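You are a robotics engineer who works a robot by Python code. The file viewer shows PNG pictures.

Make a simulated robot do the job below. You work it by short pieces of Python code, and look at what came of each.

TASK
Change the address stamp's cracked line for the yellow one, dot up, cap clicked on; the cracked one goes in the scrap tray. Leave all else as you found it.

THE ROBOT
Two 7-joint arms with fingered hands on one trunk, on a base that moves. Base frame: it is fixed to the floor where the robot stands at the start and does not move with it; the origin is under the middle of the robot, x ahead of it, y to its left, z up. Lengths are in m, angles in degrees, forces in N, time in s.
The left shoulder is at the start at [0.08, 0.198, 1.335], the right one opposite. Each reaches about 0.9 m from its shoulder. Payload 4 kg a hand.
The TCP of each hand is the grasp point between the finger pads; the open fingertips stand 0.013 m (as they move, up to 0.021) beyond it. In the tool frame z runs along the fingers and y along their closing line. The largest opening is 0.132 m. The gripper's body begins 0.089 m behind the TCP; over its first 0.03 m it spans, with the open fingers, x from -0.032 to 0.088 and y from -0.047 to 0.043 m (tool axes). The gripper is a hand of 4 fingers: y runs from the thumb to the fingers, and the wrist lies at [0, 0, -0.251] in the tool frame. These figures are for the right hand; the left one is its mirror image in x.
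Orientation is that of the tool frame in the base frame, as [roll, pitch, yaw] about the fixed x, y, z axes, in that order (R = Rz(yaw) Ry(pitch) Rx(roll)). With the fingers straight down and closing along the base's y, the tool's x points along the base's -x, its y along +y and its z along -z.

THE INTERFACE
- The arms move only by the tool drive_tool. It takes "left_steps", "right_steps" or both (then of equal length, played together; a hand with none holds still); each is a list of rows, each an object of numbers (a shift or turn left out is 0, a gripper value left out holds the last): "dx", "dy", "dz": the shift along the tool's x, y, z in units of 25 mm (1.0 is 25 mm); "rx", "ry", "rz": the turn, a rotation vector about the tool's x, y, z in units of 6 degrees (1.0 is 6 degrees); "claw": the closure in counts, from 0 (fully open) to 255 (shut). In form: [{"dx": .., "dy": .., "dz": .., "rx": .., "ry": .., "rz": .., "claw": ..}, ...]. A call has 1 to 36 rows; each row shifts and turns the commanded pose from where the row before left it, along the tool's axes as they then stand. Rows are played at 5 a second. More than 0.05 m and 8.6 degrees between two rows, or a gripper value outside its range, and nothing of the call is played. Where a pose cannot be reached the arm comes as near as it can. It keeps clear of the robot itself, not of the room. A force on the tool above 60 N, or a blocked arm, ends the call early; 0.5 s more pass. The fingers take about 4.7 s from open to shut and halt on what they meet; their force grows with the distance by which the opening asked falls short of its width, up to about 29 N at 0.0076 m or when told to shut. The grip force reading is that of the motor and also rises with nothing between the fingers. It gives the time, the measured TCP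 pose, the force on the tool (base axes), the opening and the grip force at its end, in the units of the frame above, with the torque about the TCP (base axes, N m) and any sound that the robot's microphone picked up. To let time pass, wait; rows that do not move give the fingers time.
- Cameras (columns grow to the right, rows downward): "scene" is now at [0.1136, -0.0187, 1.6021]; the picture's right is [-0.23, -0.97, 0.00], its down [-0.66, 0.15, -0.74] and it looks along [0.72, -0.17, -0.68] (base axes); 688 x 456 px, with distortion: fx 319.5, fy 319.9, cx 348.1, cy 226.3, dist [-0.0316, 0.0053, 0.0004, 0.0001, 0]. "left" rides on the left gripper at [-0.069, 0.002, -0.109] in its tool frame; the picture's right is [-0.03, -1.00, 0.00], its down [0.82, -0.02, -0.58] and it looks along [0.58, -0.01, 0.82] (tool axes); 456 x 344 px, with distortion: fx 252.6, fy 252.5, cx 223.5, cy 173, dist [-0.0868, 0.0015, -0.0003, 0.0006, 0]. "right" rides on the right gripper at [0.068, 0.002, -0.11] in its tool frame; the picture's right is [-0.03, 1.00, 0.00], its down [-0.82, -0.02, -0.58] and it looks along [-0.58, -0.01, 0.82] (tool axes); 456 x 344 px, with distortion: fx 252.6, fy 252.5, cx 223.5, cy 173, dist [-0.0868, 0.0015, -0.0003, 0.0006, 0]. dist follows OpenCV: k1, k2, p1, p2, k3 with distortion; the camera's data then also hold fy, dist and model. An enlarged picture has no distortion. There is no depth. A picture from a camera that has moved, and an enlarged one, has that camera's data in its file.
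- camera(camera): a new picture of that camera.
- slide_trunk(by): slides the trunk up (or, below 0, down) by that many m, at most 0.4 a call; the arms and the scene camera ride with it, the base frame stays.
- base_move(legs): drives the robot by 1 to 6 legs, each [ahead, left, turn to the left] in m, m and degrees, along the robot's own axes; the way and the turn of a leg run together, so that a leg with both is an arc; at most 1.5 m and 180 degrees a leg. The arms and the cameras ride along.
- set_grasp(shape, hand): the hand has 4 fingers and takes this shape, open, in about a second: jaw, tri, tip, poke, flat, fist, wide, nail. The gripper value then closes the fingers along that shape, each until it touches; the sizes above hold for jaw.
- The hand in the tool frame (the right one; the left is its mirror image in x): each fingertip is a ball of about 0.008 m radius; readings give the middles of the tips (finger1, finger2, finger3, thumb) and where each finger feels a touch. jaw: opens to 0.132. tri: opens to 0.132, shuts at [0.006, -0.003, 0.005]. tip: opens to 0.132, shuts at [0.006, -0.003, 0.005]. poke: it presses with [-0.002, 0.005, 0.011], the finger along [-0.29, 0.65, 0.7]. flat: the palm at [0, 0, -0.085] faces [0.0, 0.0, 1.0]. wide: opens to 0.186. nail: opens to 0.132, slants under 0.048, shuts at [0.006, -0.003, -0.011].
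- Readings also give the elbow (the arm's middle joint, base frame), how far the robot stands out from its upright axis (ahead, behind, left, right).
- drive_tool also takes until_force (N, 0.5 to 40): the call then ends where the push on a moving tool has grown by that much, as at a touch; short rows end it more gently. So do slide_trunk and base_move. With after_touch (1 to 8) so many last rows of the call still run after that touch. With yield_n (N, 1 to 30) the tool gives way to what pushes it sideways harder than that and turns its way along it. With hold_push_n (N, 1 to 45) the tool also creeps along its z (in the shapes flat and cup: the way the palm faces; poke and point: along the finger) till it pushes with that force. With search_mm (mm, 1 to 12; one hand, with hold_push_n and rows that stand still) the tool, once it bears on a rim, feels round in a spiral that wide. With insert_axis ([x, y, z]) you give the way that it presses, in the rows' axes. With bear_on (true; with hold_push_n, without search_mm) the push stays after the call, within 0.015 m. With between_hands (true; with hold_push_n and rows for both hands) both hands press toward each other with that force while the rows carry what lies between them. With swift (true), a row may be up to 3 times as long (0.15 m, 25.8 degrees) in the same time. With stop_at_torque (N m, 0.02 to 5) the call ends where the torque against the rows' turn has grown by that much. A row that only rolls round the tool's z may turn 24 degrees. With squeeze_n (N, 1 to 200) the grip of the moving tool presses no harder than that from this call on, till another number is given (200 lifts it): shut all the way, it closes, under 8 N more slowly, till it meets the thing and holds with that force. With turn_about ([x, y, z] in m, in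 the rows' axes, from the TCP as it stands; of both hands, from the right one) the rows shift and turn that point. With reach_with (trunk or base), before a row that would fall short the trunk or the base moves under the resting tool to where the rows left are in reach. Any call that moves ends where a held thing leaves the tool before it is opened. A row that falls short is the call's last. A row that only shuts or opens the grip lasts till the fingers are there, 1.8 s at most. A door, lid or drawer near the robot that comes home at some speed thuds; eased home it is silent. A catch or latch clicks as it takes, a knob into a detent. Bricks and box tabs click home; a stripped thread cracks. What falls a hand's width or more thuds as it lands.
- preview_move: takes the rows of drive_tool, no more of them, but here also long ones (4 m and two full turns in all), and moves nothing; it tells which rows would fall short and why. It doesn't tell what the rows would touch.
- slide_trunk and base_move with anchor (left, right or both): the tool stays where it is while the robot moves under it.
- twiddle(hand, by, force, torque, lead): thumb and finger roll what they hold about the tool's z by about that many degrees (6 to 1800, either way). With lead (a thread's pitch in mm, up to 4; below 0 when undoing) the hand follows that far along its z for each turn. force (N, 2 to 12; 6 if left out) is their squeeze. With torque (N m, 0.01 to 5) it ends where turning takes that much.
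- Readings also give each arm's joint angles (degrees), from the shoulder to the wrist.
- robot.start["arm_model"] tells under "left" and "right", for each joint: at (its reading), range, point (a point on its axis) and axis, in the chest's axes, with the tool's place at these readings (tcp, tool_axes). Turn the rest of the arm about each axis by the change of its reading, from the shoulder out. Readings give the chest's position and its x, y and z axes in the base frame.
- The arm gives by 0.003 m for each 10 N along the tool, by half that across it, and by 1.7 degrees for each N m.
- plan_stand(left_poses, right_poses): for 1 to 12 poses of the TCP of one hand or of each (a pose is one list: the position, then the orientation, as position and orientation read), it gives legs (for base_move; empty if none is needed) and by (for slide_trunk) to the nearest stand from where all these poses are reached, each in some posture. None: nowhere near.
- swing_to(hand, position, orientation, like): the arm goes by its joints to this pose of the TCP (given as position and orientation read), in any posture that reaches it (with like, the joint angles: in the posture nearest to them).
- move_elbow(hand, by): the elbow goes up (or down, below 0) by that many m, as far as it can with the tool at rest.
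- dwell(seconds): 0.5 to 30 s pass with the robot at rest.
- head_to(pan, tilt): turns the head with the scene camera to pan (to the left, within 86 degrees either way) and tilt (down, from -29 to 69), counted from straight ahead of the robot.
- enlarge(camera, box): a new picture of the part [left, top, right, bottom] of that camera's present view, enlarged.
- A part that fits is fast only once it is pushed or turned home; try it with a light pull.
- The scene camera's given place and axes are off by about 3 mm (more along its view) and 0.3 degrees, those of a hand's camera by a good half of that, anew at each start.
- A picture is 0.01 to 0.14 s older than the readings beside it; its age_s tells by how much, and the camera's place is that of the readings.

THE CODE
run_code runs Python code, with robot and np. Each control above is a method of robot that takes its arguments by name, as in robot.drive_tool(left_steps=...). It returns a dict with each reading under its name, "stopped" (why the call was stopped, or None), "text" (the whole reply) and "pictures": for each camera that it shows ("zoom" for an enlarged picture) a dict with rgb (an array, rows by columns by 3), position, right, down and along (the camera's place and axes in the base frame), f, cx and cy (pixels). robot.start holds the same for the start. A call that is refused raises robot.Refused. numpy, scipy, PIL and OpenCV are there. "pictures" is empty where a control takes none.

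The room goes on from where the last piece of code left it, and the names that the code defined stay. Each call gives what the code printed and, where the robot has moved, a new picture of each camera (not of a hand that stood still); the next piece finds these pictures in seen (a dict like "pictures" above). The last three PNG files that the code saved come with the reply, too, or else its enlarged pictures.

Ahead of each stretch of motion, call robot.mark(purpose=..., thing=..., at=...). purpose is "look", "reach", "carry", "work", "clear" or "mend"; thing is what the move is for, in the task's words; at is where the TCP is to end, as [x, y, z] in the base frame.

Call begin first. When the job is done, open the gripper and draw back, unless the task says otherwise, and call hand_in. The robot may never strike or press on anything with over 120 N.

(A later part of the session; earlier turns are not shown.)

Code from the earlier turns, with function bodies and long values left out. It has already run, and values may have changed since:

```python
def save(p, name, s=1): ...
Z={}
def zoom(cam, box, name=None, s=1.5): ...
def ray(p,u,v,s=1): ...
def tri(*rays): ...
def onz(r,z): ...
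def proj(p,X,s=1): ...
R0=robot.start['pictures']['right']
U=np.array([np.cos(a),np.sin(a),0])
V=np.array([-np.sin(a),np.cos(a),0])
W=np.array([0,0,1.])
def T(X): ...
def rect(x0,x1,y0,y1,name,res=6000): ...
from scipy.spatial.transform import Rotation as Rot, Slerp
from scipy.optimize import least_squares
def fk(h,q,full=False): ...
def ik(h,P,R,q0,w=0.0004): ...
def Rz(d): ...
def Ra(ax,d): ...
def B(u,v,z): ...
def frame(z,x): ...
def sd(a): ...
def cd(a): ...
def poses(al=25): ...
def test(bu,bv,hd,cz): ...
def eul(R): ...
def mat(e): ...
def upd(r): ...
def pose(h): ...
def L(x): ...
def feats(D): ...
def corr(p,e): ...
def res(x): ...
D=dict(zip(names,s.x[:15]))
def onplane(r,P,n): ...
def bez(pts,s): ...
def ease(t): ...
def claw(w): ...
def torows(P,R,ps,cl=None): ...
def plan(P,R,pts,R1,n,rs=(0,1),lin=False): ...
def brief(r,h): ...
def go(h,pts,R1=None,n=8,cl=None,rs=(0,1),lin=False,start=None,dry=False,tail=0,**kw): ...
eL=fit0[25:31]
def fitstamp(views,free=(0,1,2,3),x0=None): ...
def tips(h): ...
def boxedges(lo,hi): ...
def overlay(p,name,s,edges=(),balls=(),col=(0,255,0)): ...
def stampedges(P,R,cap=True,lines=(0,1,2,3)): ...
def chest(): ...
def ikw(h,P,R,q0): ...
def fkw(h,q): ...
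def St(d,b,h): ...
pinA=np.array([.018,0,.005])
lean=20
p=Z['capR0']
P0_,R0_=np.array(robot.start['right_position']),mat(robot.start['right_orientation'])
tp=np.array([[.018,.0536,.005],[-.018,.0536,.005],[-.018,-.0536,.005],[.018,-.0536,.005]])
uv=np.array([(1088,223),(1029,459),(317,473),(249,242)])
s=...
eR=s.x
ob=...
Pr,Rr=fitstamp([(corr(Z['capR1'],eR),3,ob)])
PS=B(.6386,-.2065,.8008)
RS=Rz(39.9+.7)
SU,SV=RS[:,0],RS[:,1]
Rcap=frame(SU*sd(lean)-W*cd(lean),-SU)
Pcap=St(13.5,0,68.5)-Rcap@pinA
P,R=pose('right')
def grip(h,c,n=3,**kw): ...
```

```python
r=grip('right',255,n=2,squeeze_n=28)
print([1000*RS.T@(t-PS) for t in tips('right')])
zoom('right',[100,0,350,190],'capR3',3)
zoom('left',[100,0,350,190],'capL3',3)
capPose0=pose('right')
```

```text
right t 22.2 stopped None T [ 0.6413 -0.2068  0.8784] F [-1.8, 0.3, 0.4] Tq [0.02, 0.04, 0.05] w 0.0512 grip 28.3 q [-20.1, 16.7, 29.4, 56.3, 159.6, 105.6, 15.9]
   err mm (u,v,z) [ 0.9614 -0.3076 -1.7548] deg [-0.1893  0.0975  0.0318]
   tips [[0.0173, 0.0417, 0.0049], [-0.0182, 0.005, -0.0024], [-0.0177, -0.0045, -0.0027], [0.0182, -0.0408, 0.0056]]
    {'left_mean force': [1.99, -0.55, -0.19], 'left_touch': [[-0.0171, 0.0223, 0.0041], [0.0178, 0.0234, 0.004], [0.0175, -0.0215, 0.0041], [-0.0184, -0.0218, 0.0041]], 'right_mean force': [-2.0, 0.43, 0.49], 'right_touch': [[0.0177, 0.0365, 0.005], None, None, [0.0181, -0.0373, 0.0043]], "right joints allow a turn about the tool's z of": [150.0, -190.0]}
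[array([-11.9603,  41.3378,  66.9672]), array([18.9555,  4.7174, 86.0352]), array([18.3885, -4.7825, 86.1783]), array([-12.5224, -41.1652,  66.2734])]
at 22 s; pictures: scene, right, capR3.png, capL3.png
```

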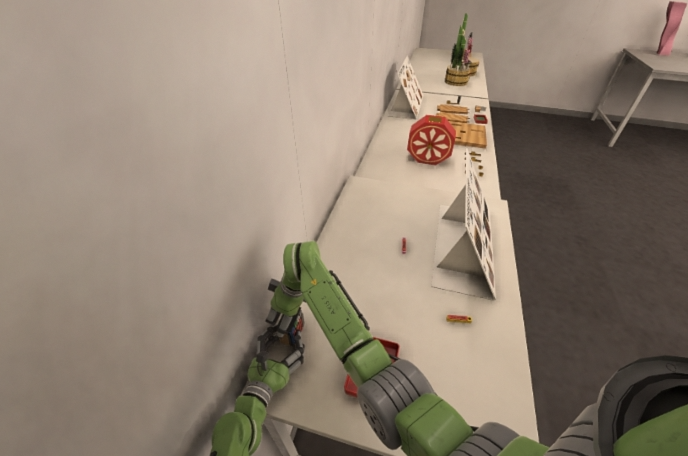

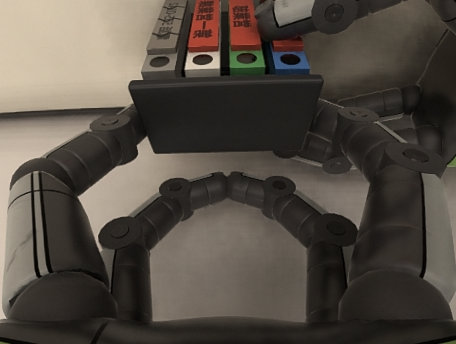

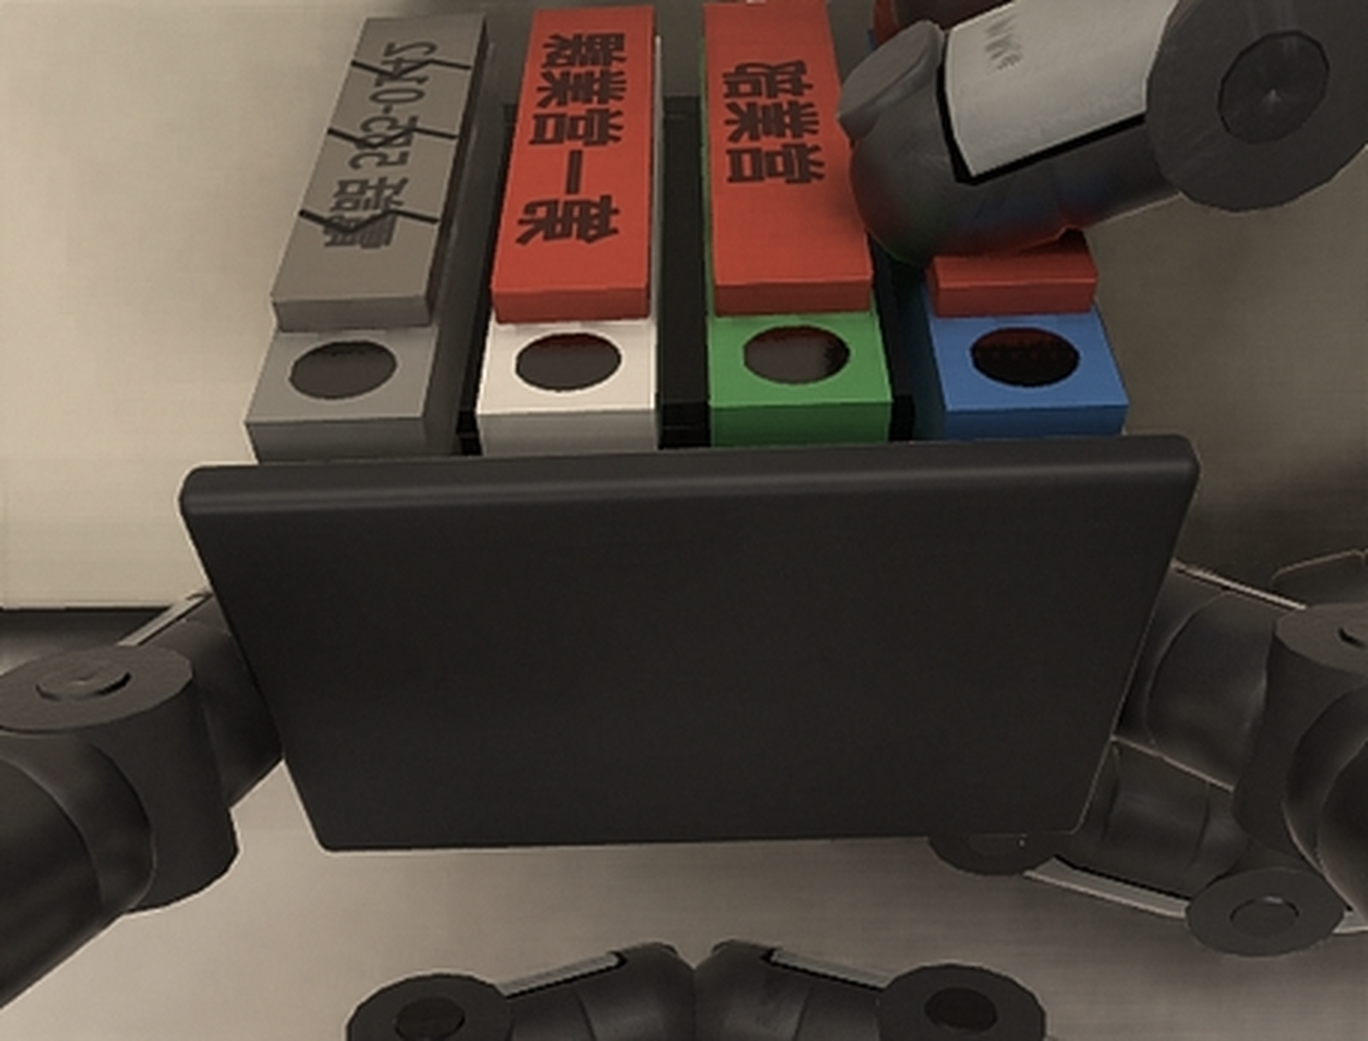

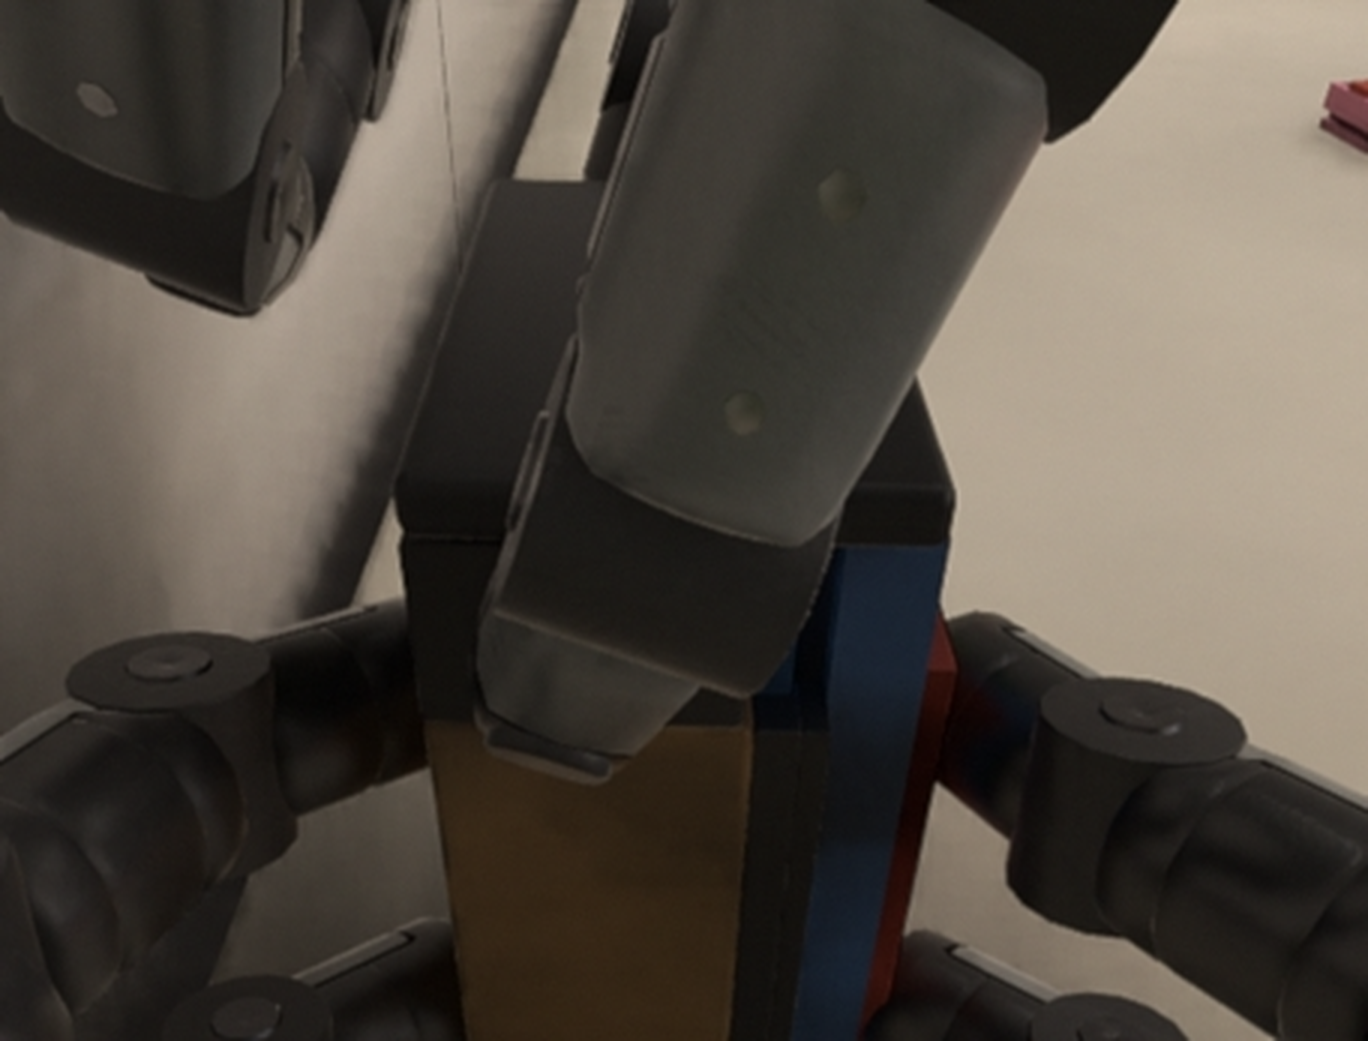

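```python
P,R=pose('right'); robot.mark(purpose='work',thing='cap',at=L(P+W*.012))
r=go('right',[P+W*.012],None,8,lin=True,until_force=22)
print(r['text'])
zoom('right',[100,0,350,190],'capR4',3)
zoom('left',[100,0,350,230],'capL4',3)
```

```text
right t 24.1 stopped None T [ 0.6406 -0.2073  0.8915] F [-0.5, -0.6, -0.3] Tq [0.0, 0.02, 0.0] w 0.051 grip 28.5 q [-20.0, 16.5, 30.8, 57.0, 158.4, 107.9, 15.1]
   err mm (u,v,z) [-0.6666 -0.4854  1.1   ] deg [-0.094  -0.0013 -0.034 ]
   tips [[0.0173, 0.0417, 0.0049], [-0.0185, 0.0059, -0.0015], [-0.0177, -0.0045, -0.0027], [0.0182, -0.0408, 0.0056]]
    {'left_touch': [[-0.0183, 0.024, 0.0041], [0.018, 0.0221, 0.0039], [0.0181, -0.022, 0.0038], [-0.0184, -0.0221, 0.0043]], 'right_touch': [[0.0181, 0.0368, 0.0048], None, None, [0.0179, -0.0372, 0.0051]], "right joints allow a turn about the tool's z of": [150.0, -190.0], 'heard': 'pop'}
time_s: 24.1
left_position: [0.9227, 0.0167, 0.8334]
left_orientation: [-179.5, 79.9, 131.3]
left_ft_force: [-0.3, 0.2, 0.7]
left_torque: [0.03, 0.01, 0.05]
left_gripper_width: 0.04
left_finger_force: 25.9
left_shape: jaw
left_fingertips: [[-0.018, 0.0285, 0.0043], [0.0179, 0.0284, 0.0038], [0.018, -0.0257, 0.0048], [-0.0182, -0.0265, 0.0043]]
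left_touch: [[-0.0183, 0.024, 0.0041], [0.018, 0.0221, 0.0039], [0.0181, -0.022, 0.0038], [-0.0184, -0.0221, 0.0043]]
left_joint angles: [-9.1, -19.2, 19.0, 71.4, 119.0, -23.4, -21.9]
left_elbow: [0.5207, 0.3468, 1.0112]
right_position: [0.9624, 0.0099, 0.8915]
right_orientation: [-179.7, 19.9, -139.3]
right_ft_force: [-0.5, -0.6, -0.3]
right_torque: [0.0, 0.02, 0.0]
right_gripper_width: 0.051
right_finger_force: 28.5
right_shape: tip
right_fingertips: [[0.0173, 0.0417, 0.0049], [-0.0185, 0.0059, -0.0015], [-0.0177, -0.0045, -0.0027], [0.0182, -0.0408, 0.0056]]
right_touch: [[0.0181, 0.0368, 0.0048], -, -, [0.0179, -0.0372, 0.0051]]
right_joint angles: [-20.0, 16.5, 30.8, 57.0, 158.4, 107.9, 15.1]
right_elbow: [0.5904, -0.0392, 1.091]
right joints allow a turn about the tool's z of: [150.0, -190.0]
trunk travel left (down, up): [-0.747, 0.093]
robot x, y, heading: [0.3895, 0.1822, -21.3]
stands out: [0.648, 0.275, 0.276, 0.284]
chest position: [0.3952, 0.1804, 1.3371]
chest axes: [[0.9318, -0.3631, -0.0021], [0.3631, 0.9318, -0.0004], [0.0021, -0.0004, 1.0]]
head pan, tilt: [-13.1, 42.5]
heard: pop
at 24 s; pictures: scene, right, capR4.png, capL4.png
```

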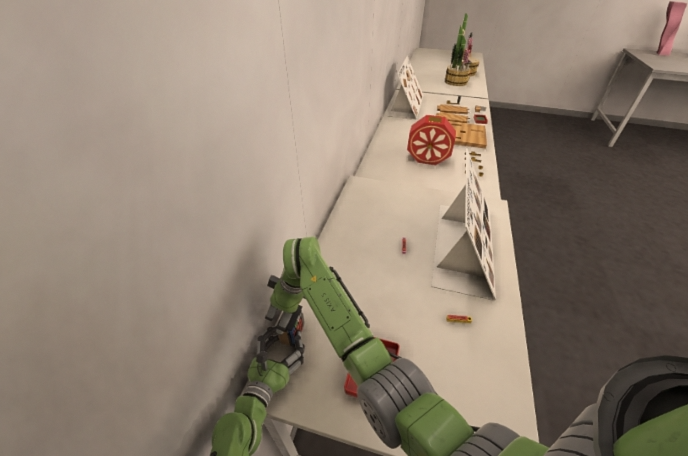

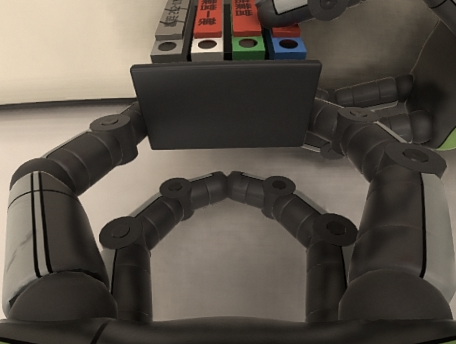

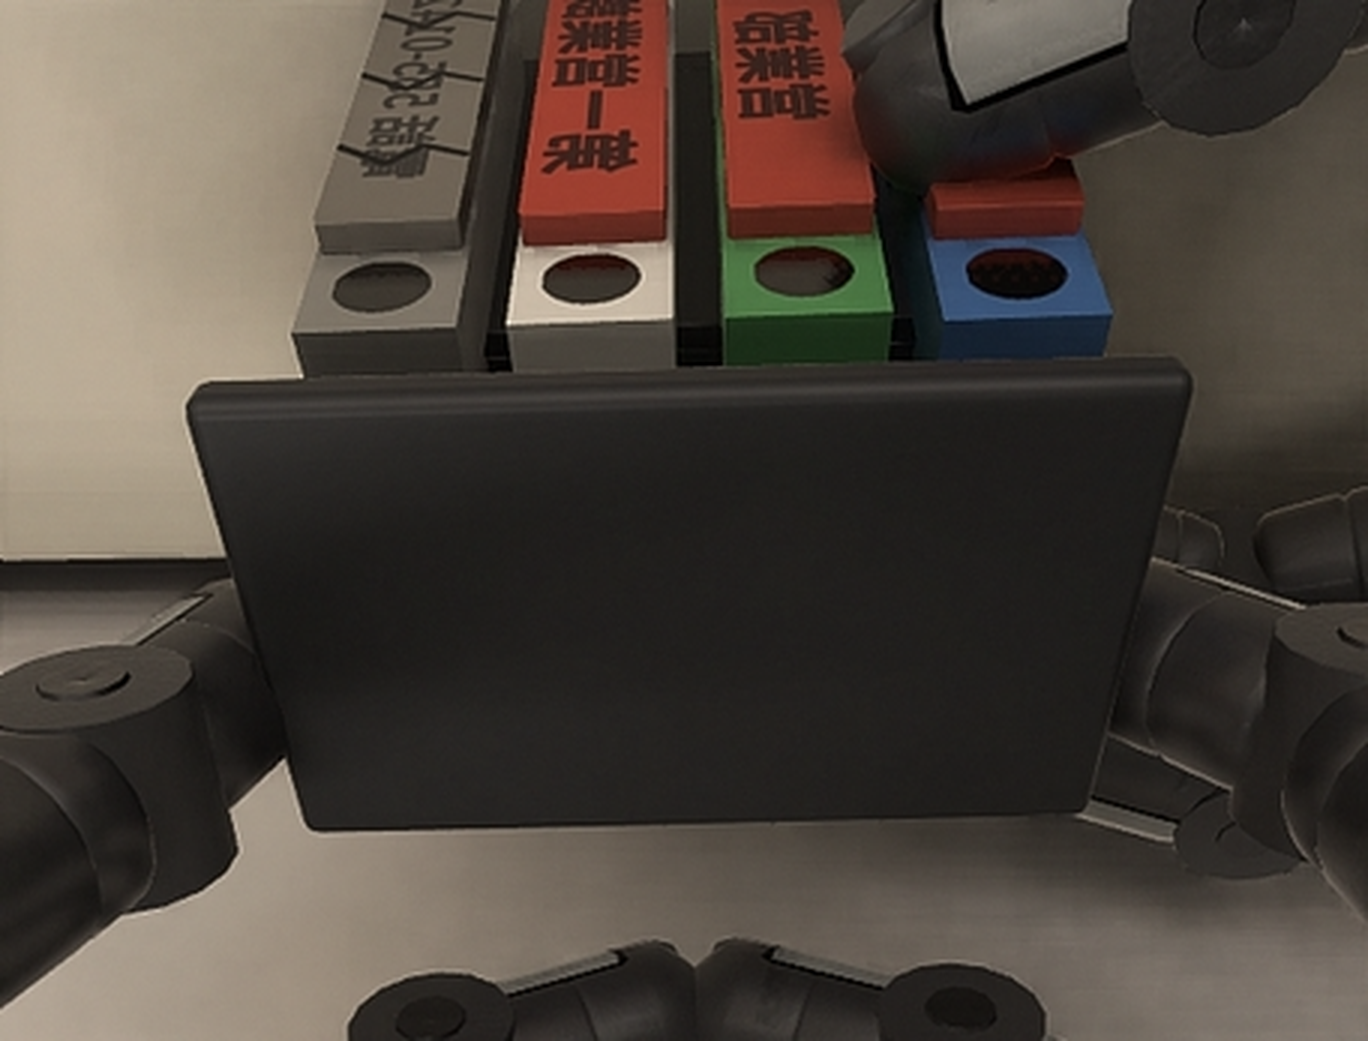

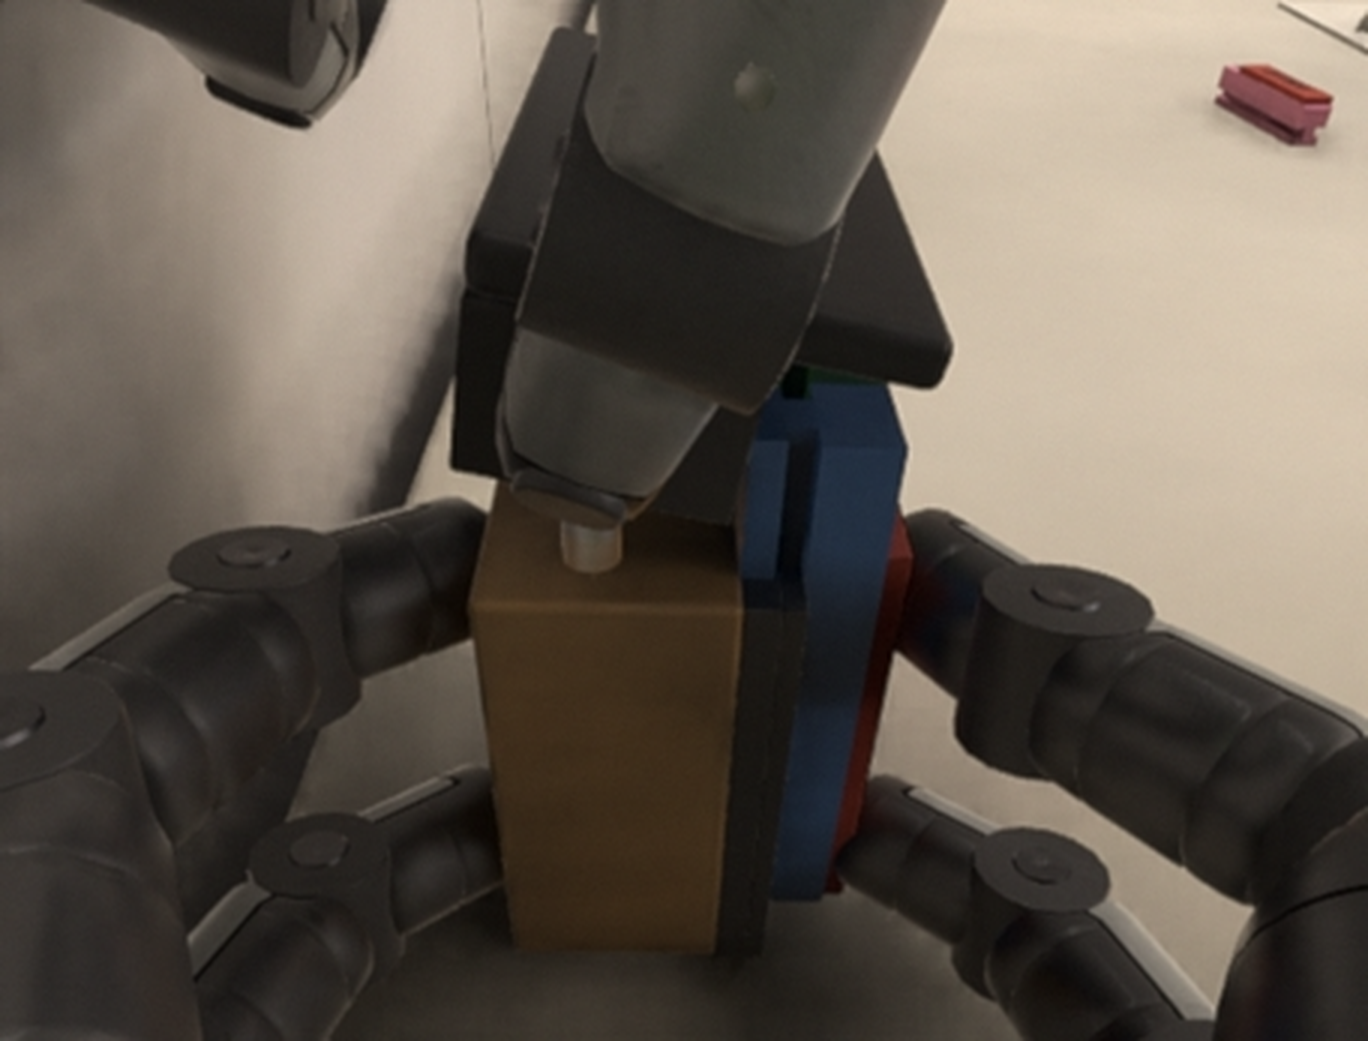

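```python
def capfit(p,s,uv):
    # top corners: front-right(b-), front-left(b+), back-left(b+), back-right(b-)
    X=np.array([[-40,-36.2,21],[-40,36.2,21],[-.4,36.2,21.3],[-.4,-36.2,21.3]])/1000
    P,R=pose('right')
    def mk(x): return P+R@pinA+x[:3]/1000, Rot.from_rotvec(np.radians(x[3:])).as_matrix()@R@Rcap.T@RS
    s_=least_squares(lambda x:(proj(corr(p,eR),mk(x)[0]+X@mk(x)[1].T,s)-np.array(uv)).ravel(),np.zeros(6))
    Pc,Rc_=mk(s_.x); print('cap at',T(Pc),'rpy vs table',np.round(eul(Rz(-39.9)@Rc_),1),'pinch in cap',1000*Rc_.T@(P+R@pinA-Pc),'rms',np.sqrt(np.mean(s_.fun**2)).round(1)); return Pc,Rc_
capfit(Z['capR3'],3,[(179,503),(1199,469),(1079,832),(324,851)])
capfit(Z['capR4'],3,[(186,408),(1193,381),(1089,812),(308,831)])
Rd=Rz(-15)@frame(SU*sd(9)-W*cd(9),-SU)
Pd=B(.53,-.325,.8105)-Rd@pinA
P,R=pose('right'); robot.mark(purpose='carry',thing='cap',at=L(Pd))
pts=[P+W*.06,P+W*.07-V*.02,Pd+W*.17,Pd+W*.08,Pd+W*.018]
ps=go('right',pts,Rd,14,dry=True,rs=(.25,.95))
for p,r_ in ps: print(1000*RS.T@(p+r_@pinA-PS))
```

```text
cap at [ 0.6392 -0.2051  0.8576] rpy vs table [0.3 0.6 1.7] pinch in cap [-14.1868  -1.8926  22.8928] rms 0.8
cap at [ 0.6384 -0.2067  0.8709] rpy vs table [-0.2 -9.7  0.9] pinch in cap [-11.2183  -0.7131  11.7985] rms 2.1
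every row is in reach
right fingertips at the last pose, as now bent (base frame): [[0.935, -0.112, 0.828], [0.982, -0.13, 0.84], [0.987, -0.14, 0.841], [0.971, -0.187, 0.828]]
[-13.2371  -0.8937  84.1407]
[-13.3894  -1.5552  95.0599]
[-14.5655  -4.4145 109.2388]
[-18.7089 -11.7013 123.5182]
[-27.9743 -24.987  135.3341]
[-42.9263 -44.0601 142.1553]
[-61.6436 -66.2106 141.5433]
[-80.3422 -87.1695 131.9274]
[ -95.2534 -103.1301  113.7529]
[-104.4972 -112.5247   90.043 ]
[-108.6735 -116.3983   65.6361]
[-109.8736 -117.2238   45.343 ]
[-110.0359 -117.1738   32.2651]
[-110.0396 -117.1644   27.7   ]
at 24 s; pictures: scene
```

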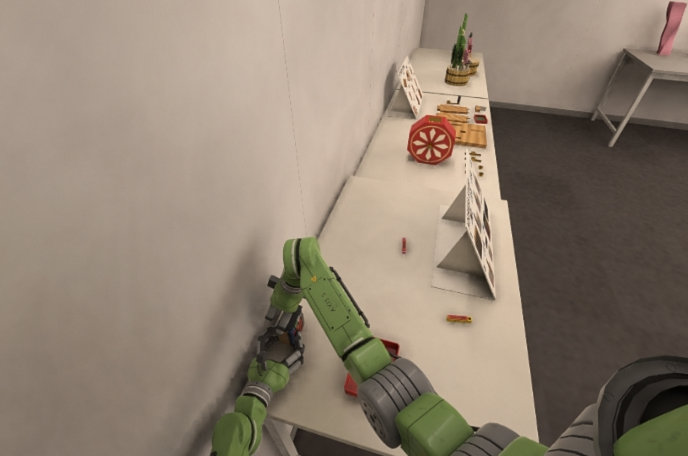

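```python
pts=[P+W*.045,P+W*.045-V*.01-U*.01,Pd+W*.13,Pd+W*.06,Pd+W*.014]
r=go('right',pts,Rd,13,rs=(.25,.95))
zoom('right',[100,0,350,190],'capR5',3)
zoom('left',[140,20,310,150],'topL',3)
zoom('scene',[265,298,318,350],'topS',2)
```

```text
right t 27.1 stopped None T [ 0.5467 -0.3283  0.8303] F [0.4, -0.1, 0.1] Tq [0.0, 0.01, 0.0] w 0.051 grip 28.2 q [-7.7, 33.9, 16.5, 39.1, 155.8, 99.2, 19.7]
   err mm (u,v,z) [ 0.2197  0.8807 -1.9543] deg [ 0.4057 -0.4112  0.4795]
   tips [[0.0173, 0.0417, 0.0049], [-0.0185, 0.0059, -0.0015], [-0.0177, -0.0045, -0.0027], [0.0182, -0.0408, 0.0056]]
    {'left_touch': [[-0.0178, 0.023, 0.004], [0.0178, 0.0224, 0.0042], [0.0177, -0.0216, 0.0043], [-0.0172, -0.0219, 0.0048]], 'right_touch': [[0.0176, 0.0367, 0.0049], None, None, [0.0175, -0.0372, 0.0049]], "right joints allow a turn about the tool's z of": [150.0, -190.0]}
at 27 s; pictures: scene, right, capR5.png, topL.png, topS.png
```

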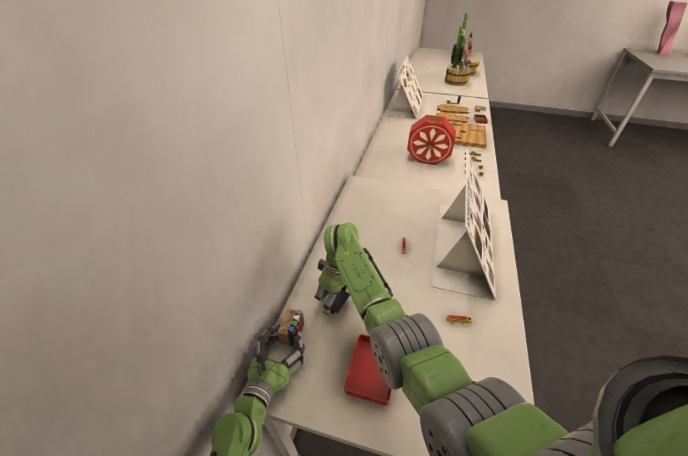

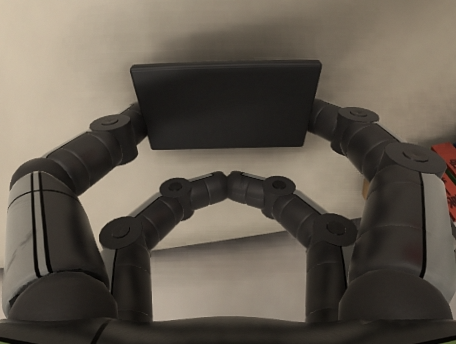

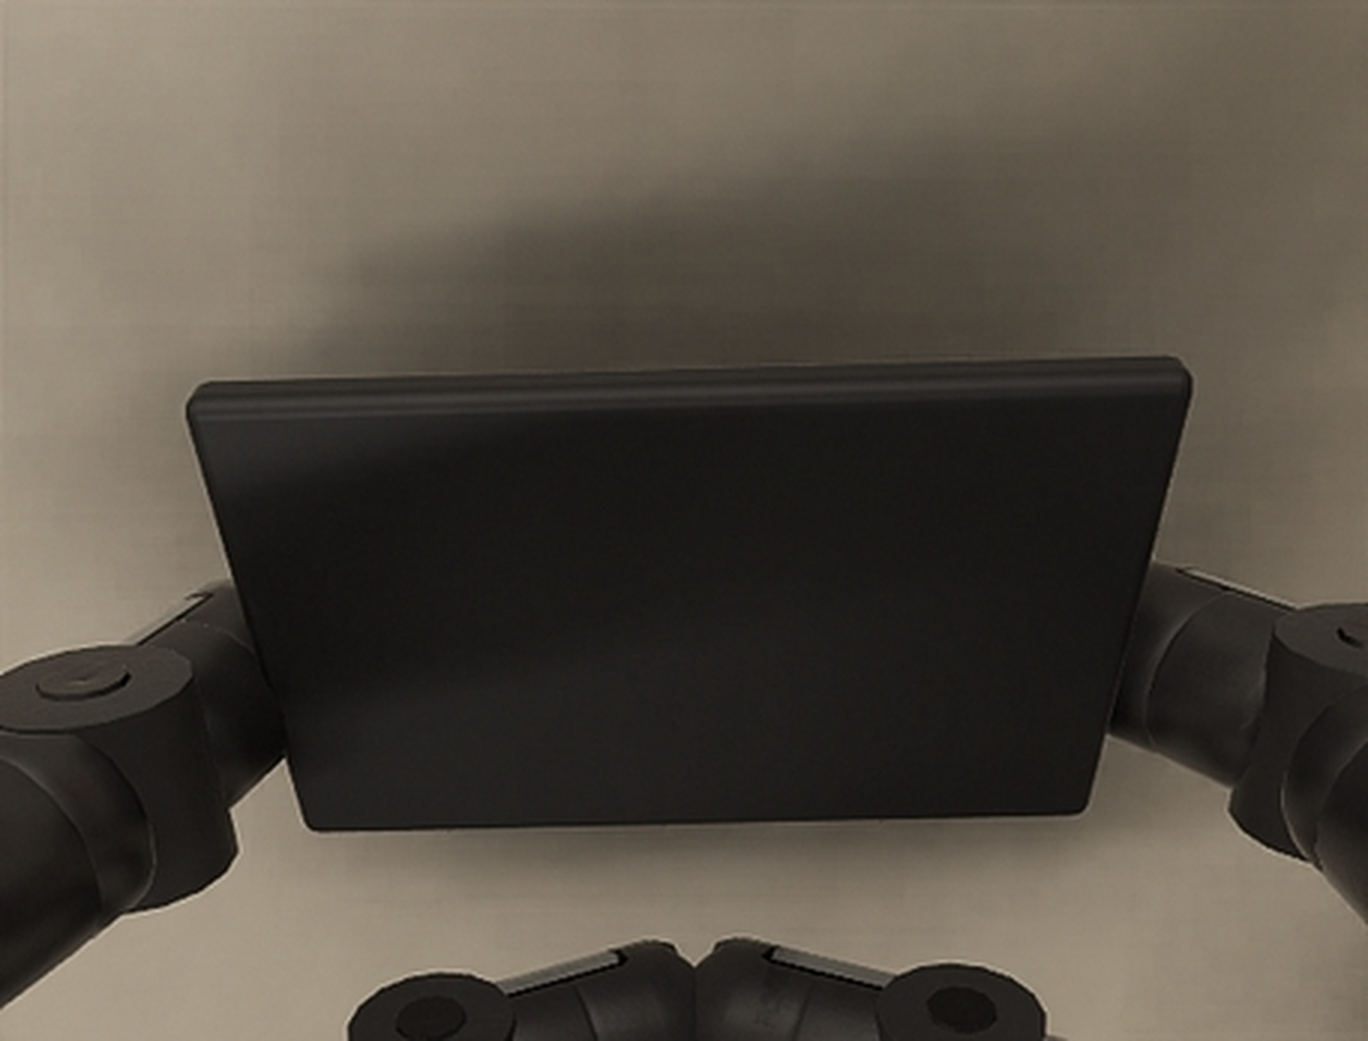

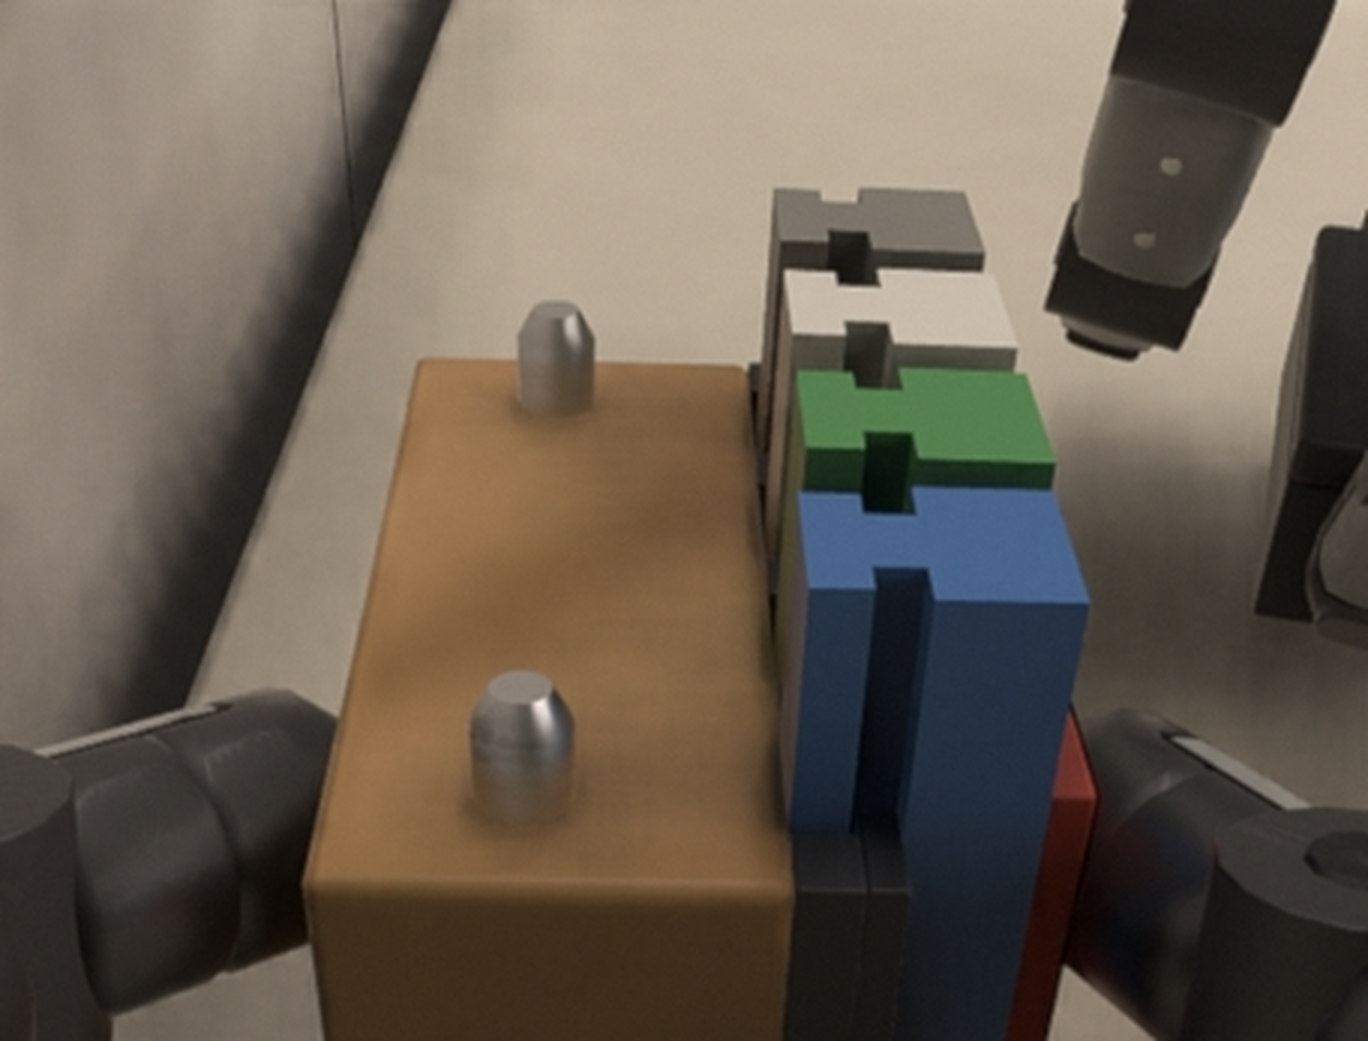

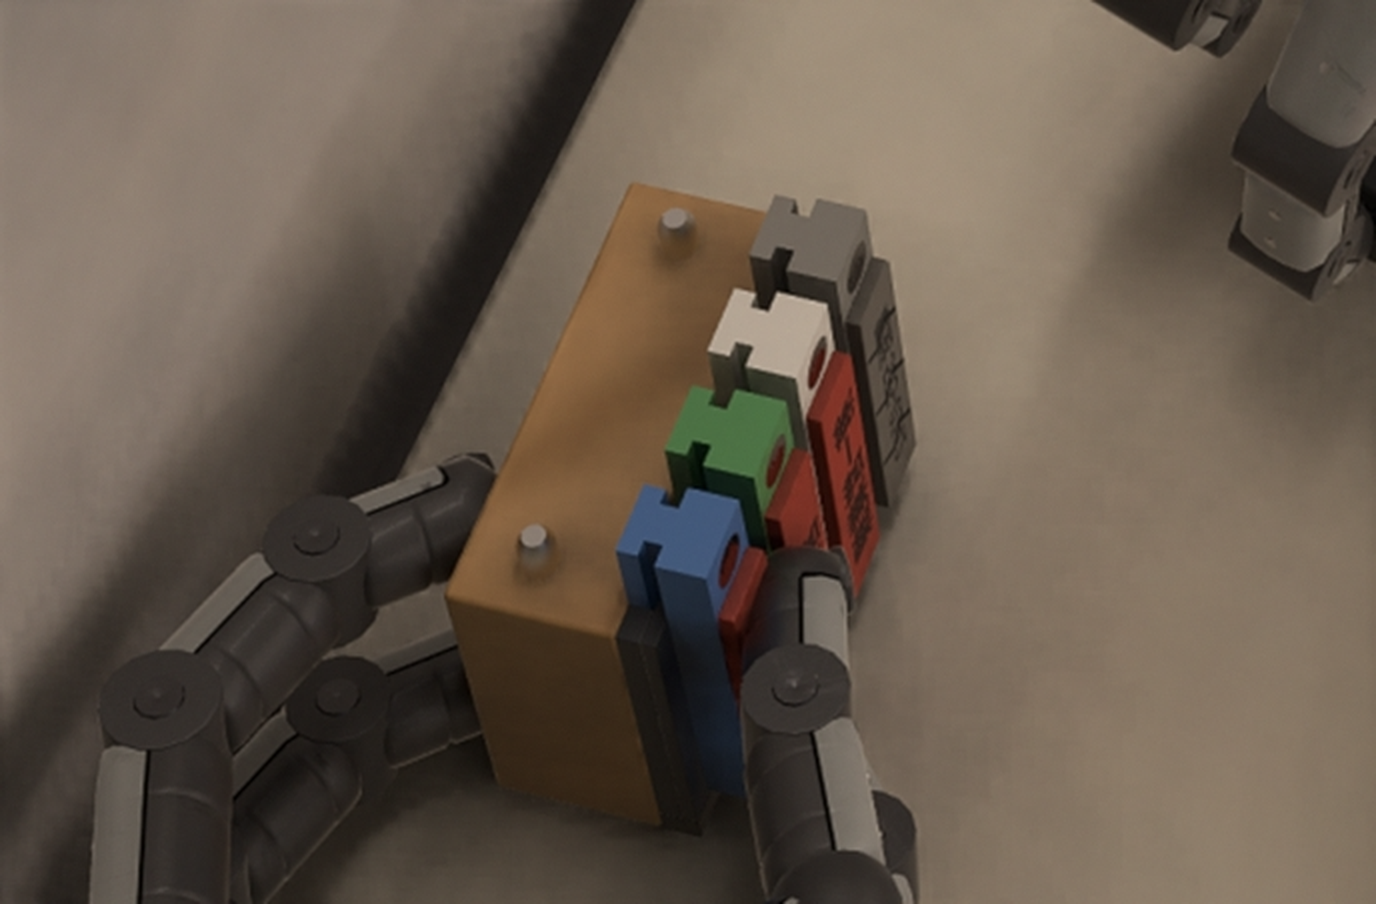

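```python
P,R=pose('right')
r=go('right',[P-W*.016],None,8,lin=True,until_force=2)
print([T(t) for t in tips('right')])
zoom('left',[250,20,400,130],'capL5',3)
```

```text
right t 29.1 stopped stopped in row 7 (right hand): the force on the tool changed by as much as was asked; the commanded pose now lies on the row's line, as far along as the tool got T [ 0.5487 -0.3284  0.8192] F [-0.3, 0.8, 0.1] Tq [0.04, 0.0, -0.01] w 0.0509 grip 27.4 q [-7.8, 35.4, 14.3, 37.7, 157.1, 96.1, 20.9]
   err mm (u,v,z) [ 1.9972 -0.1057  4.9   ] deg [-0.1916  0.0476 -0.1323]
   tips [[0.0173, 0.0417, 0.0049], [-0.0185, 0.0059, -0.0015], [-0.0177, -0.0045, -0.0027], [0.0182, -0.0408, 0.0056]]
    {'left_touch': [[-0.0177, 0.0237, 0.0043], [0.0184, 0.0235, 0.0036], [0.0182, -0.0221, 0.0045], [-0.0176, -0.0217, 0.0045]], 'right_touch': [[0.0185, 0.0374, 0.0047], None, None, [0.0183, -0.0364, 0.0044]], "right joints allow a turn about the tool's z of": [150.0, -190.0], 'stopped in row 7 (right hand)': "the force on the tool changed by as much as was asked; the commanded pose now lies on the row's line, as far along as the tool got"}
[array([ 0.5429, -0.284 ,  0.8118]), array([ 0.5676, -0.3271,  0.8237]), array([ 0.5641, -0.3369,  0.8247]), array([ 0.5223, -0.3639,  0.8105])]
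at 29 s; pictures: scene, right, capL5.png
```

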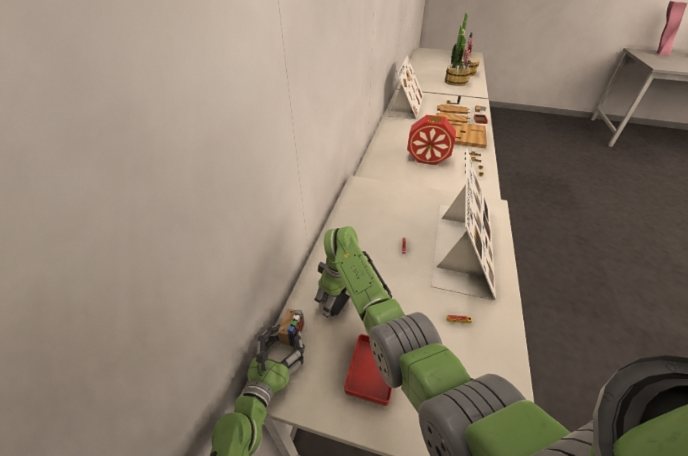

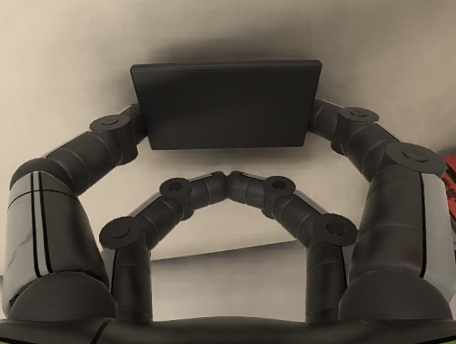

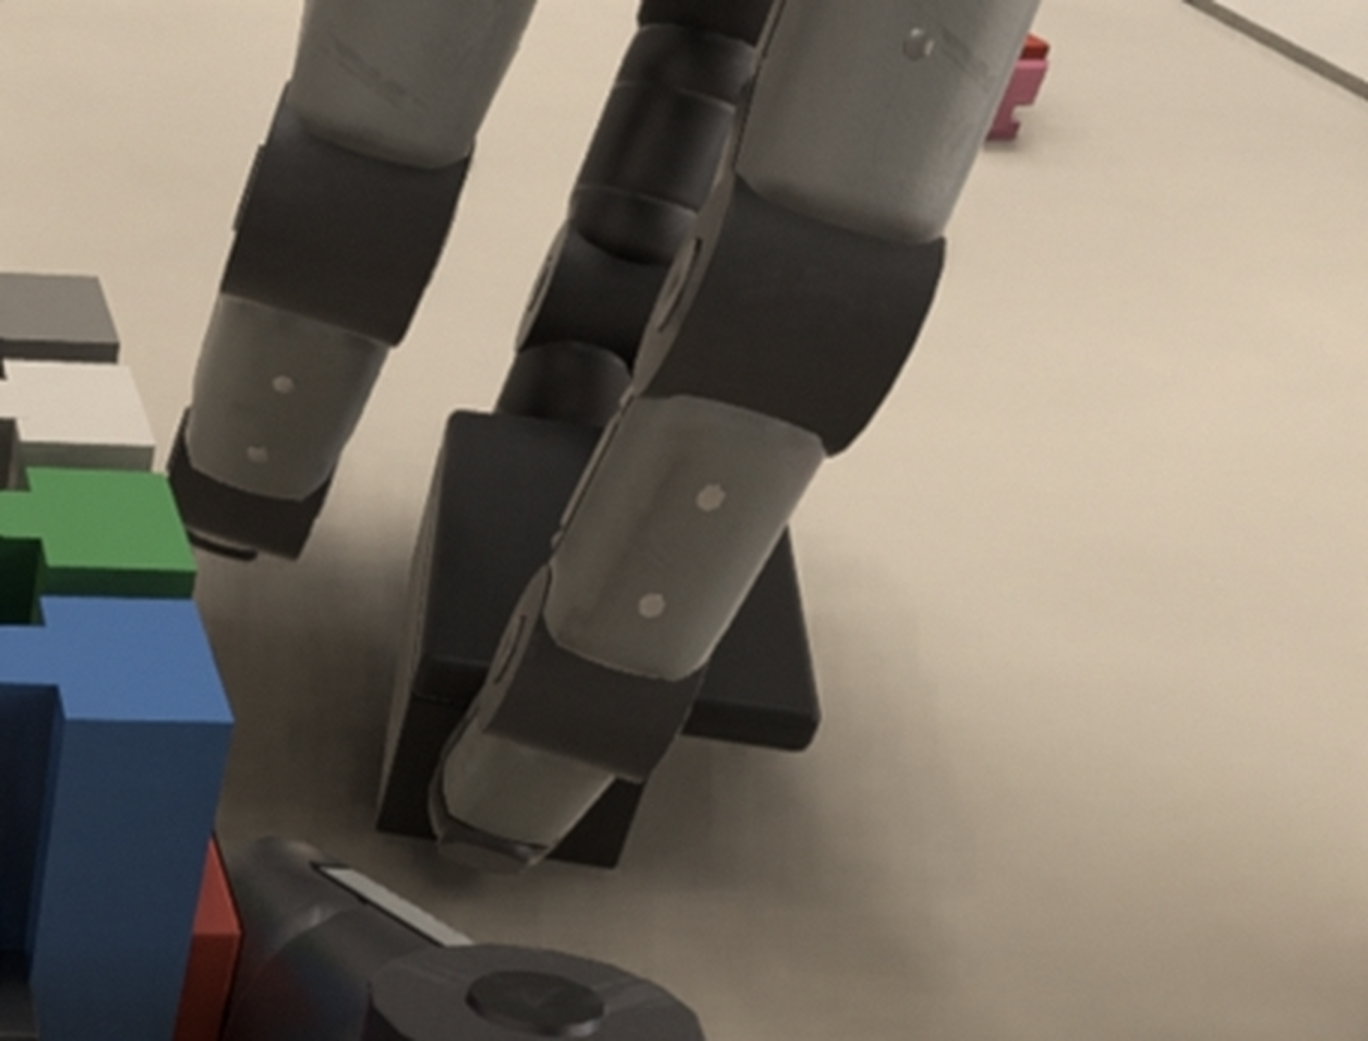

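```python
capDown=pose('right')
robot.mark(purpose='clear',thing='cap',at=L(capDown[0]))
r=grip('right',claw(.086),n=1)
zoom('right',[100,0,350,190],'capR6',3)
Ht=D['Ht'];pp=D['p'];lw=D['lw']
ob={'blt':(304,884),'flt':(792,888),(0,-D['Wd'],D['Hw']):(419,357),(-D['dw'],-D['Wd'],D['Hw']):(748,364),'btl':(1088,603),'btr':(1051,491),'gtr':(966,192),(-D['df'],-1.5*pp+lw,Ht):(984,254),'brtl':(1096,797)}
pT=corr(Z['topL'],eL)
P_,R_=fitstamp([(pT,3,ob)],free=(0,1,2,3,4,5))
def loc(uv,h,p=pT,s=3): return 1000*R_.T@(onplane(ray(p,*uv,s),P_+R_[:,2]*h/1000,R_[:,2])-P_)
for n,uv in dict(footBL=(807,588),footFL=(874,589),neckB=(873,567),neckF=(927,568),bodyBL=(932,601),footBR=(798,492),footFR=(861,493),neckBR=(863,512),bodyBR=(912,488),gFootBR=(773,188),gFootBL=(779,241),gbodyBR=(860,188)).items(): print(n,loc(uv,Ht))
print('pin bases',loc((522,793),D['Hw']),loc((555,399),D['Hw']),loc((473,793),D['Hw']),loc((571,793),D['Hw']))
for h in (64.5,65.5,66.5):print(h,loc((521,688),h),loc((555,309),h),loc((489,688),h))
```

```text
right t 30.8 stopped None T [ 0.5486 -0.3284  0.819 ] F [-0.3, 0.2, -0.7] Tq [0.01, 0.01, 0.0] w 0.0864 grip 0.0 q [-7.8, 35.4, 14.2, 37.6, 157.1, 96.1, 20.8]
   err mm (u,v,z) [ 1.9205 -0.0416  4.7   ] deg [-0.0717  0.1208 -0.1161]
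   tips [[0.0174, 0.052, 0.0052], [-0.0177, 0.0492, 0.0048], [-0.0183, -0.0504, 0.005], [0.0175, -0.0507, 0.0053]]
    {'left_mean force': [-0.01, 0.02, -0.03], 'left_touch': [[-0.0186, 0.0229, 0.0038], [0.0179, 0.0225, 0.0038], [0.0178, -0.0226, 0.0036], [-0.0178, -0.0224, 0.0052]], 'right_mean force': [0.0, -0.06, 0.4], "right joints allow a turn about the tool's z of": [150.0, -190.0]}
fit [ 636.9206 -207.1426  798.661     1.3068   -0.0786    0.5088] rms px 2.49
footBL [-27.3025  30.7346  72.5933]
footFL [-30.8224  30.7073  72.5933]
neckB [-30.9498  28.2796  72.5933]
neckF [-33.8367  28.2776  72.5933]
bodyBL [-33.7587  31.8837  72.5933]
footBR [-27.353   19.5229  72.5933]
footFR [-30.9213  19.4945  72.5933]
neckBR [-30.8684  21.8521  72.5933]
bodyBR [-33.8787  18.7338  72.5933]
gFootBR [-27.8458 -31.3881  72.5933]
gFootBL [-27.8548 -20.235   72.5933]
gbodyBR [-34.4234 -31.8143  72.5933]
pin bases [-11.6542  27.3019  57.5244] [-11.2298 -28.8588  57.5244] [-8.7662 27.3898 57.5244] [-14.5476  27.2139  57.5244]
64.5 [-11.8523  27.385   64.5   ] [-11.4017 -28.6845  64.5   ] [-10.05    27.4468  64.5   ]
65.5 [-11.9826  29.1039  65.5   ] [-11.5399 -25.9736  65.5   ] [-10.2121  29.1646  65.5   ]
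66.5 [-12.1128  30.8228  66.5   ] [-11.6781 -23.2626  66.5   ] [-10.3742  30.8824  66.5   ]
at 31 s; pictures: scene, right, capR6.png
```

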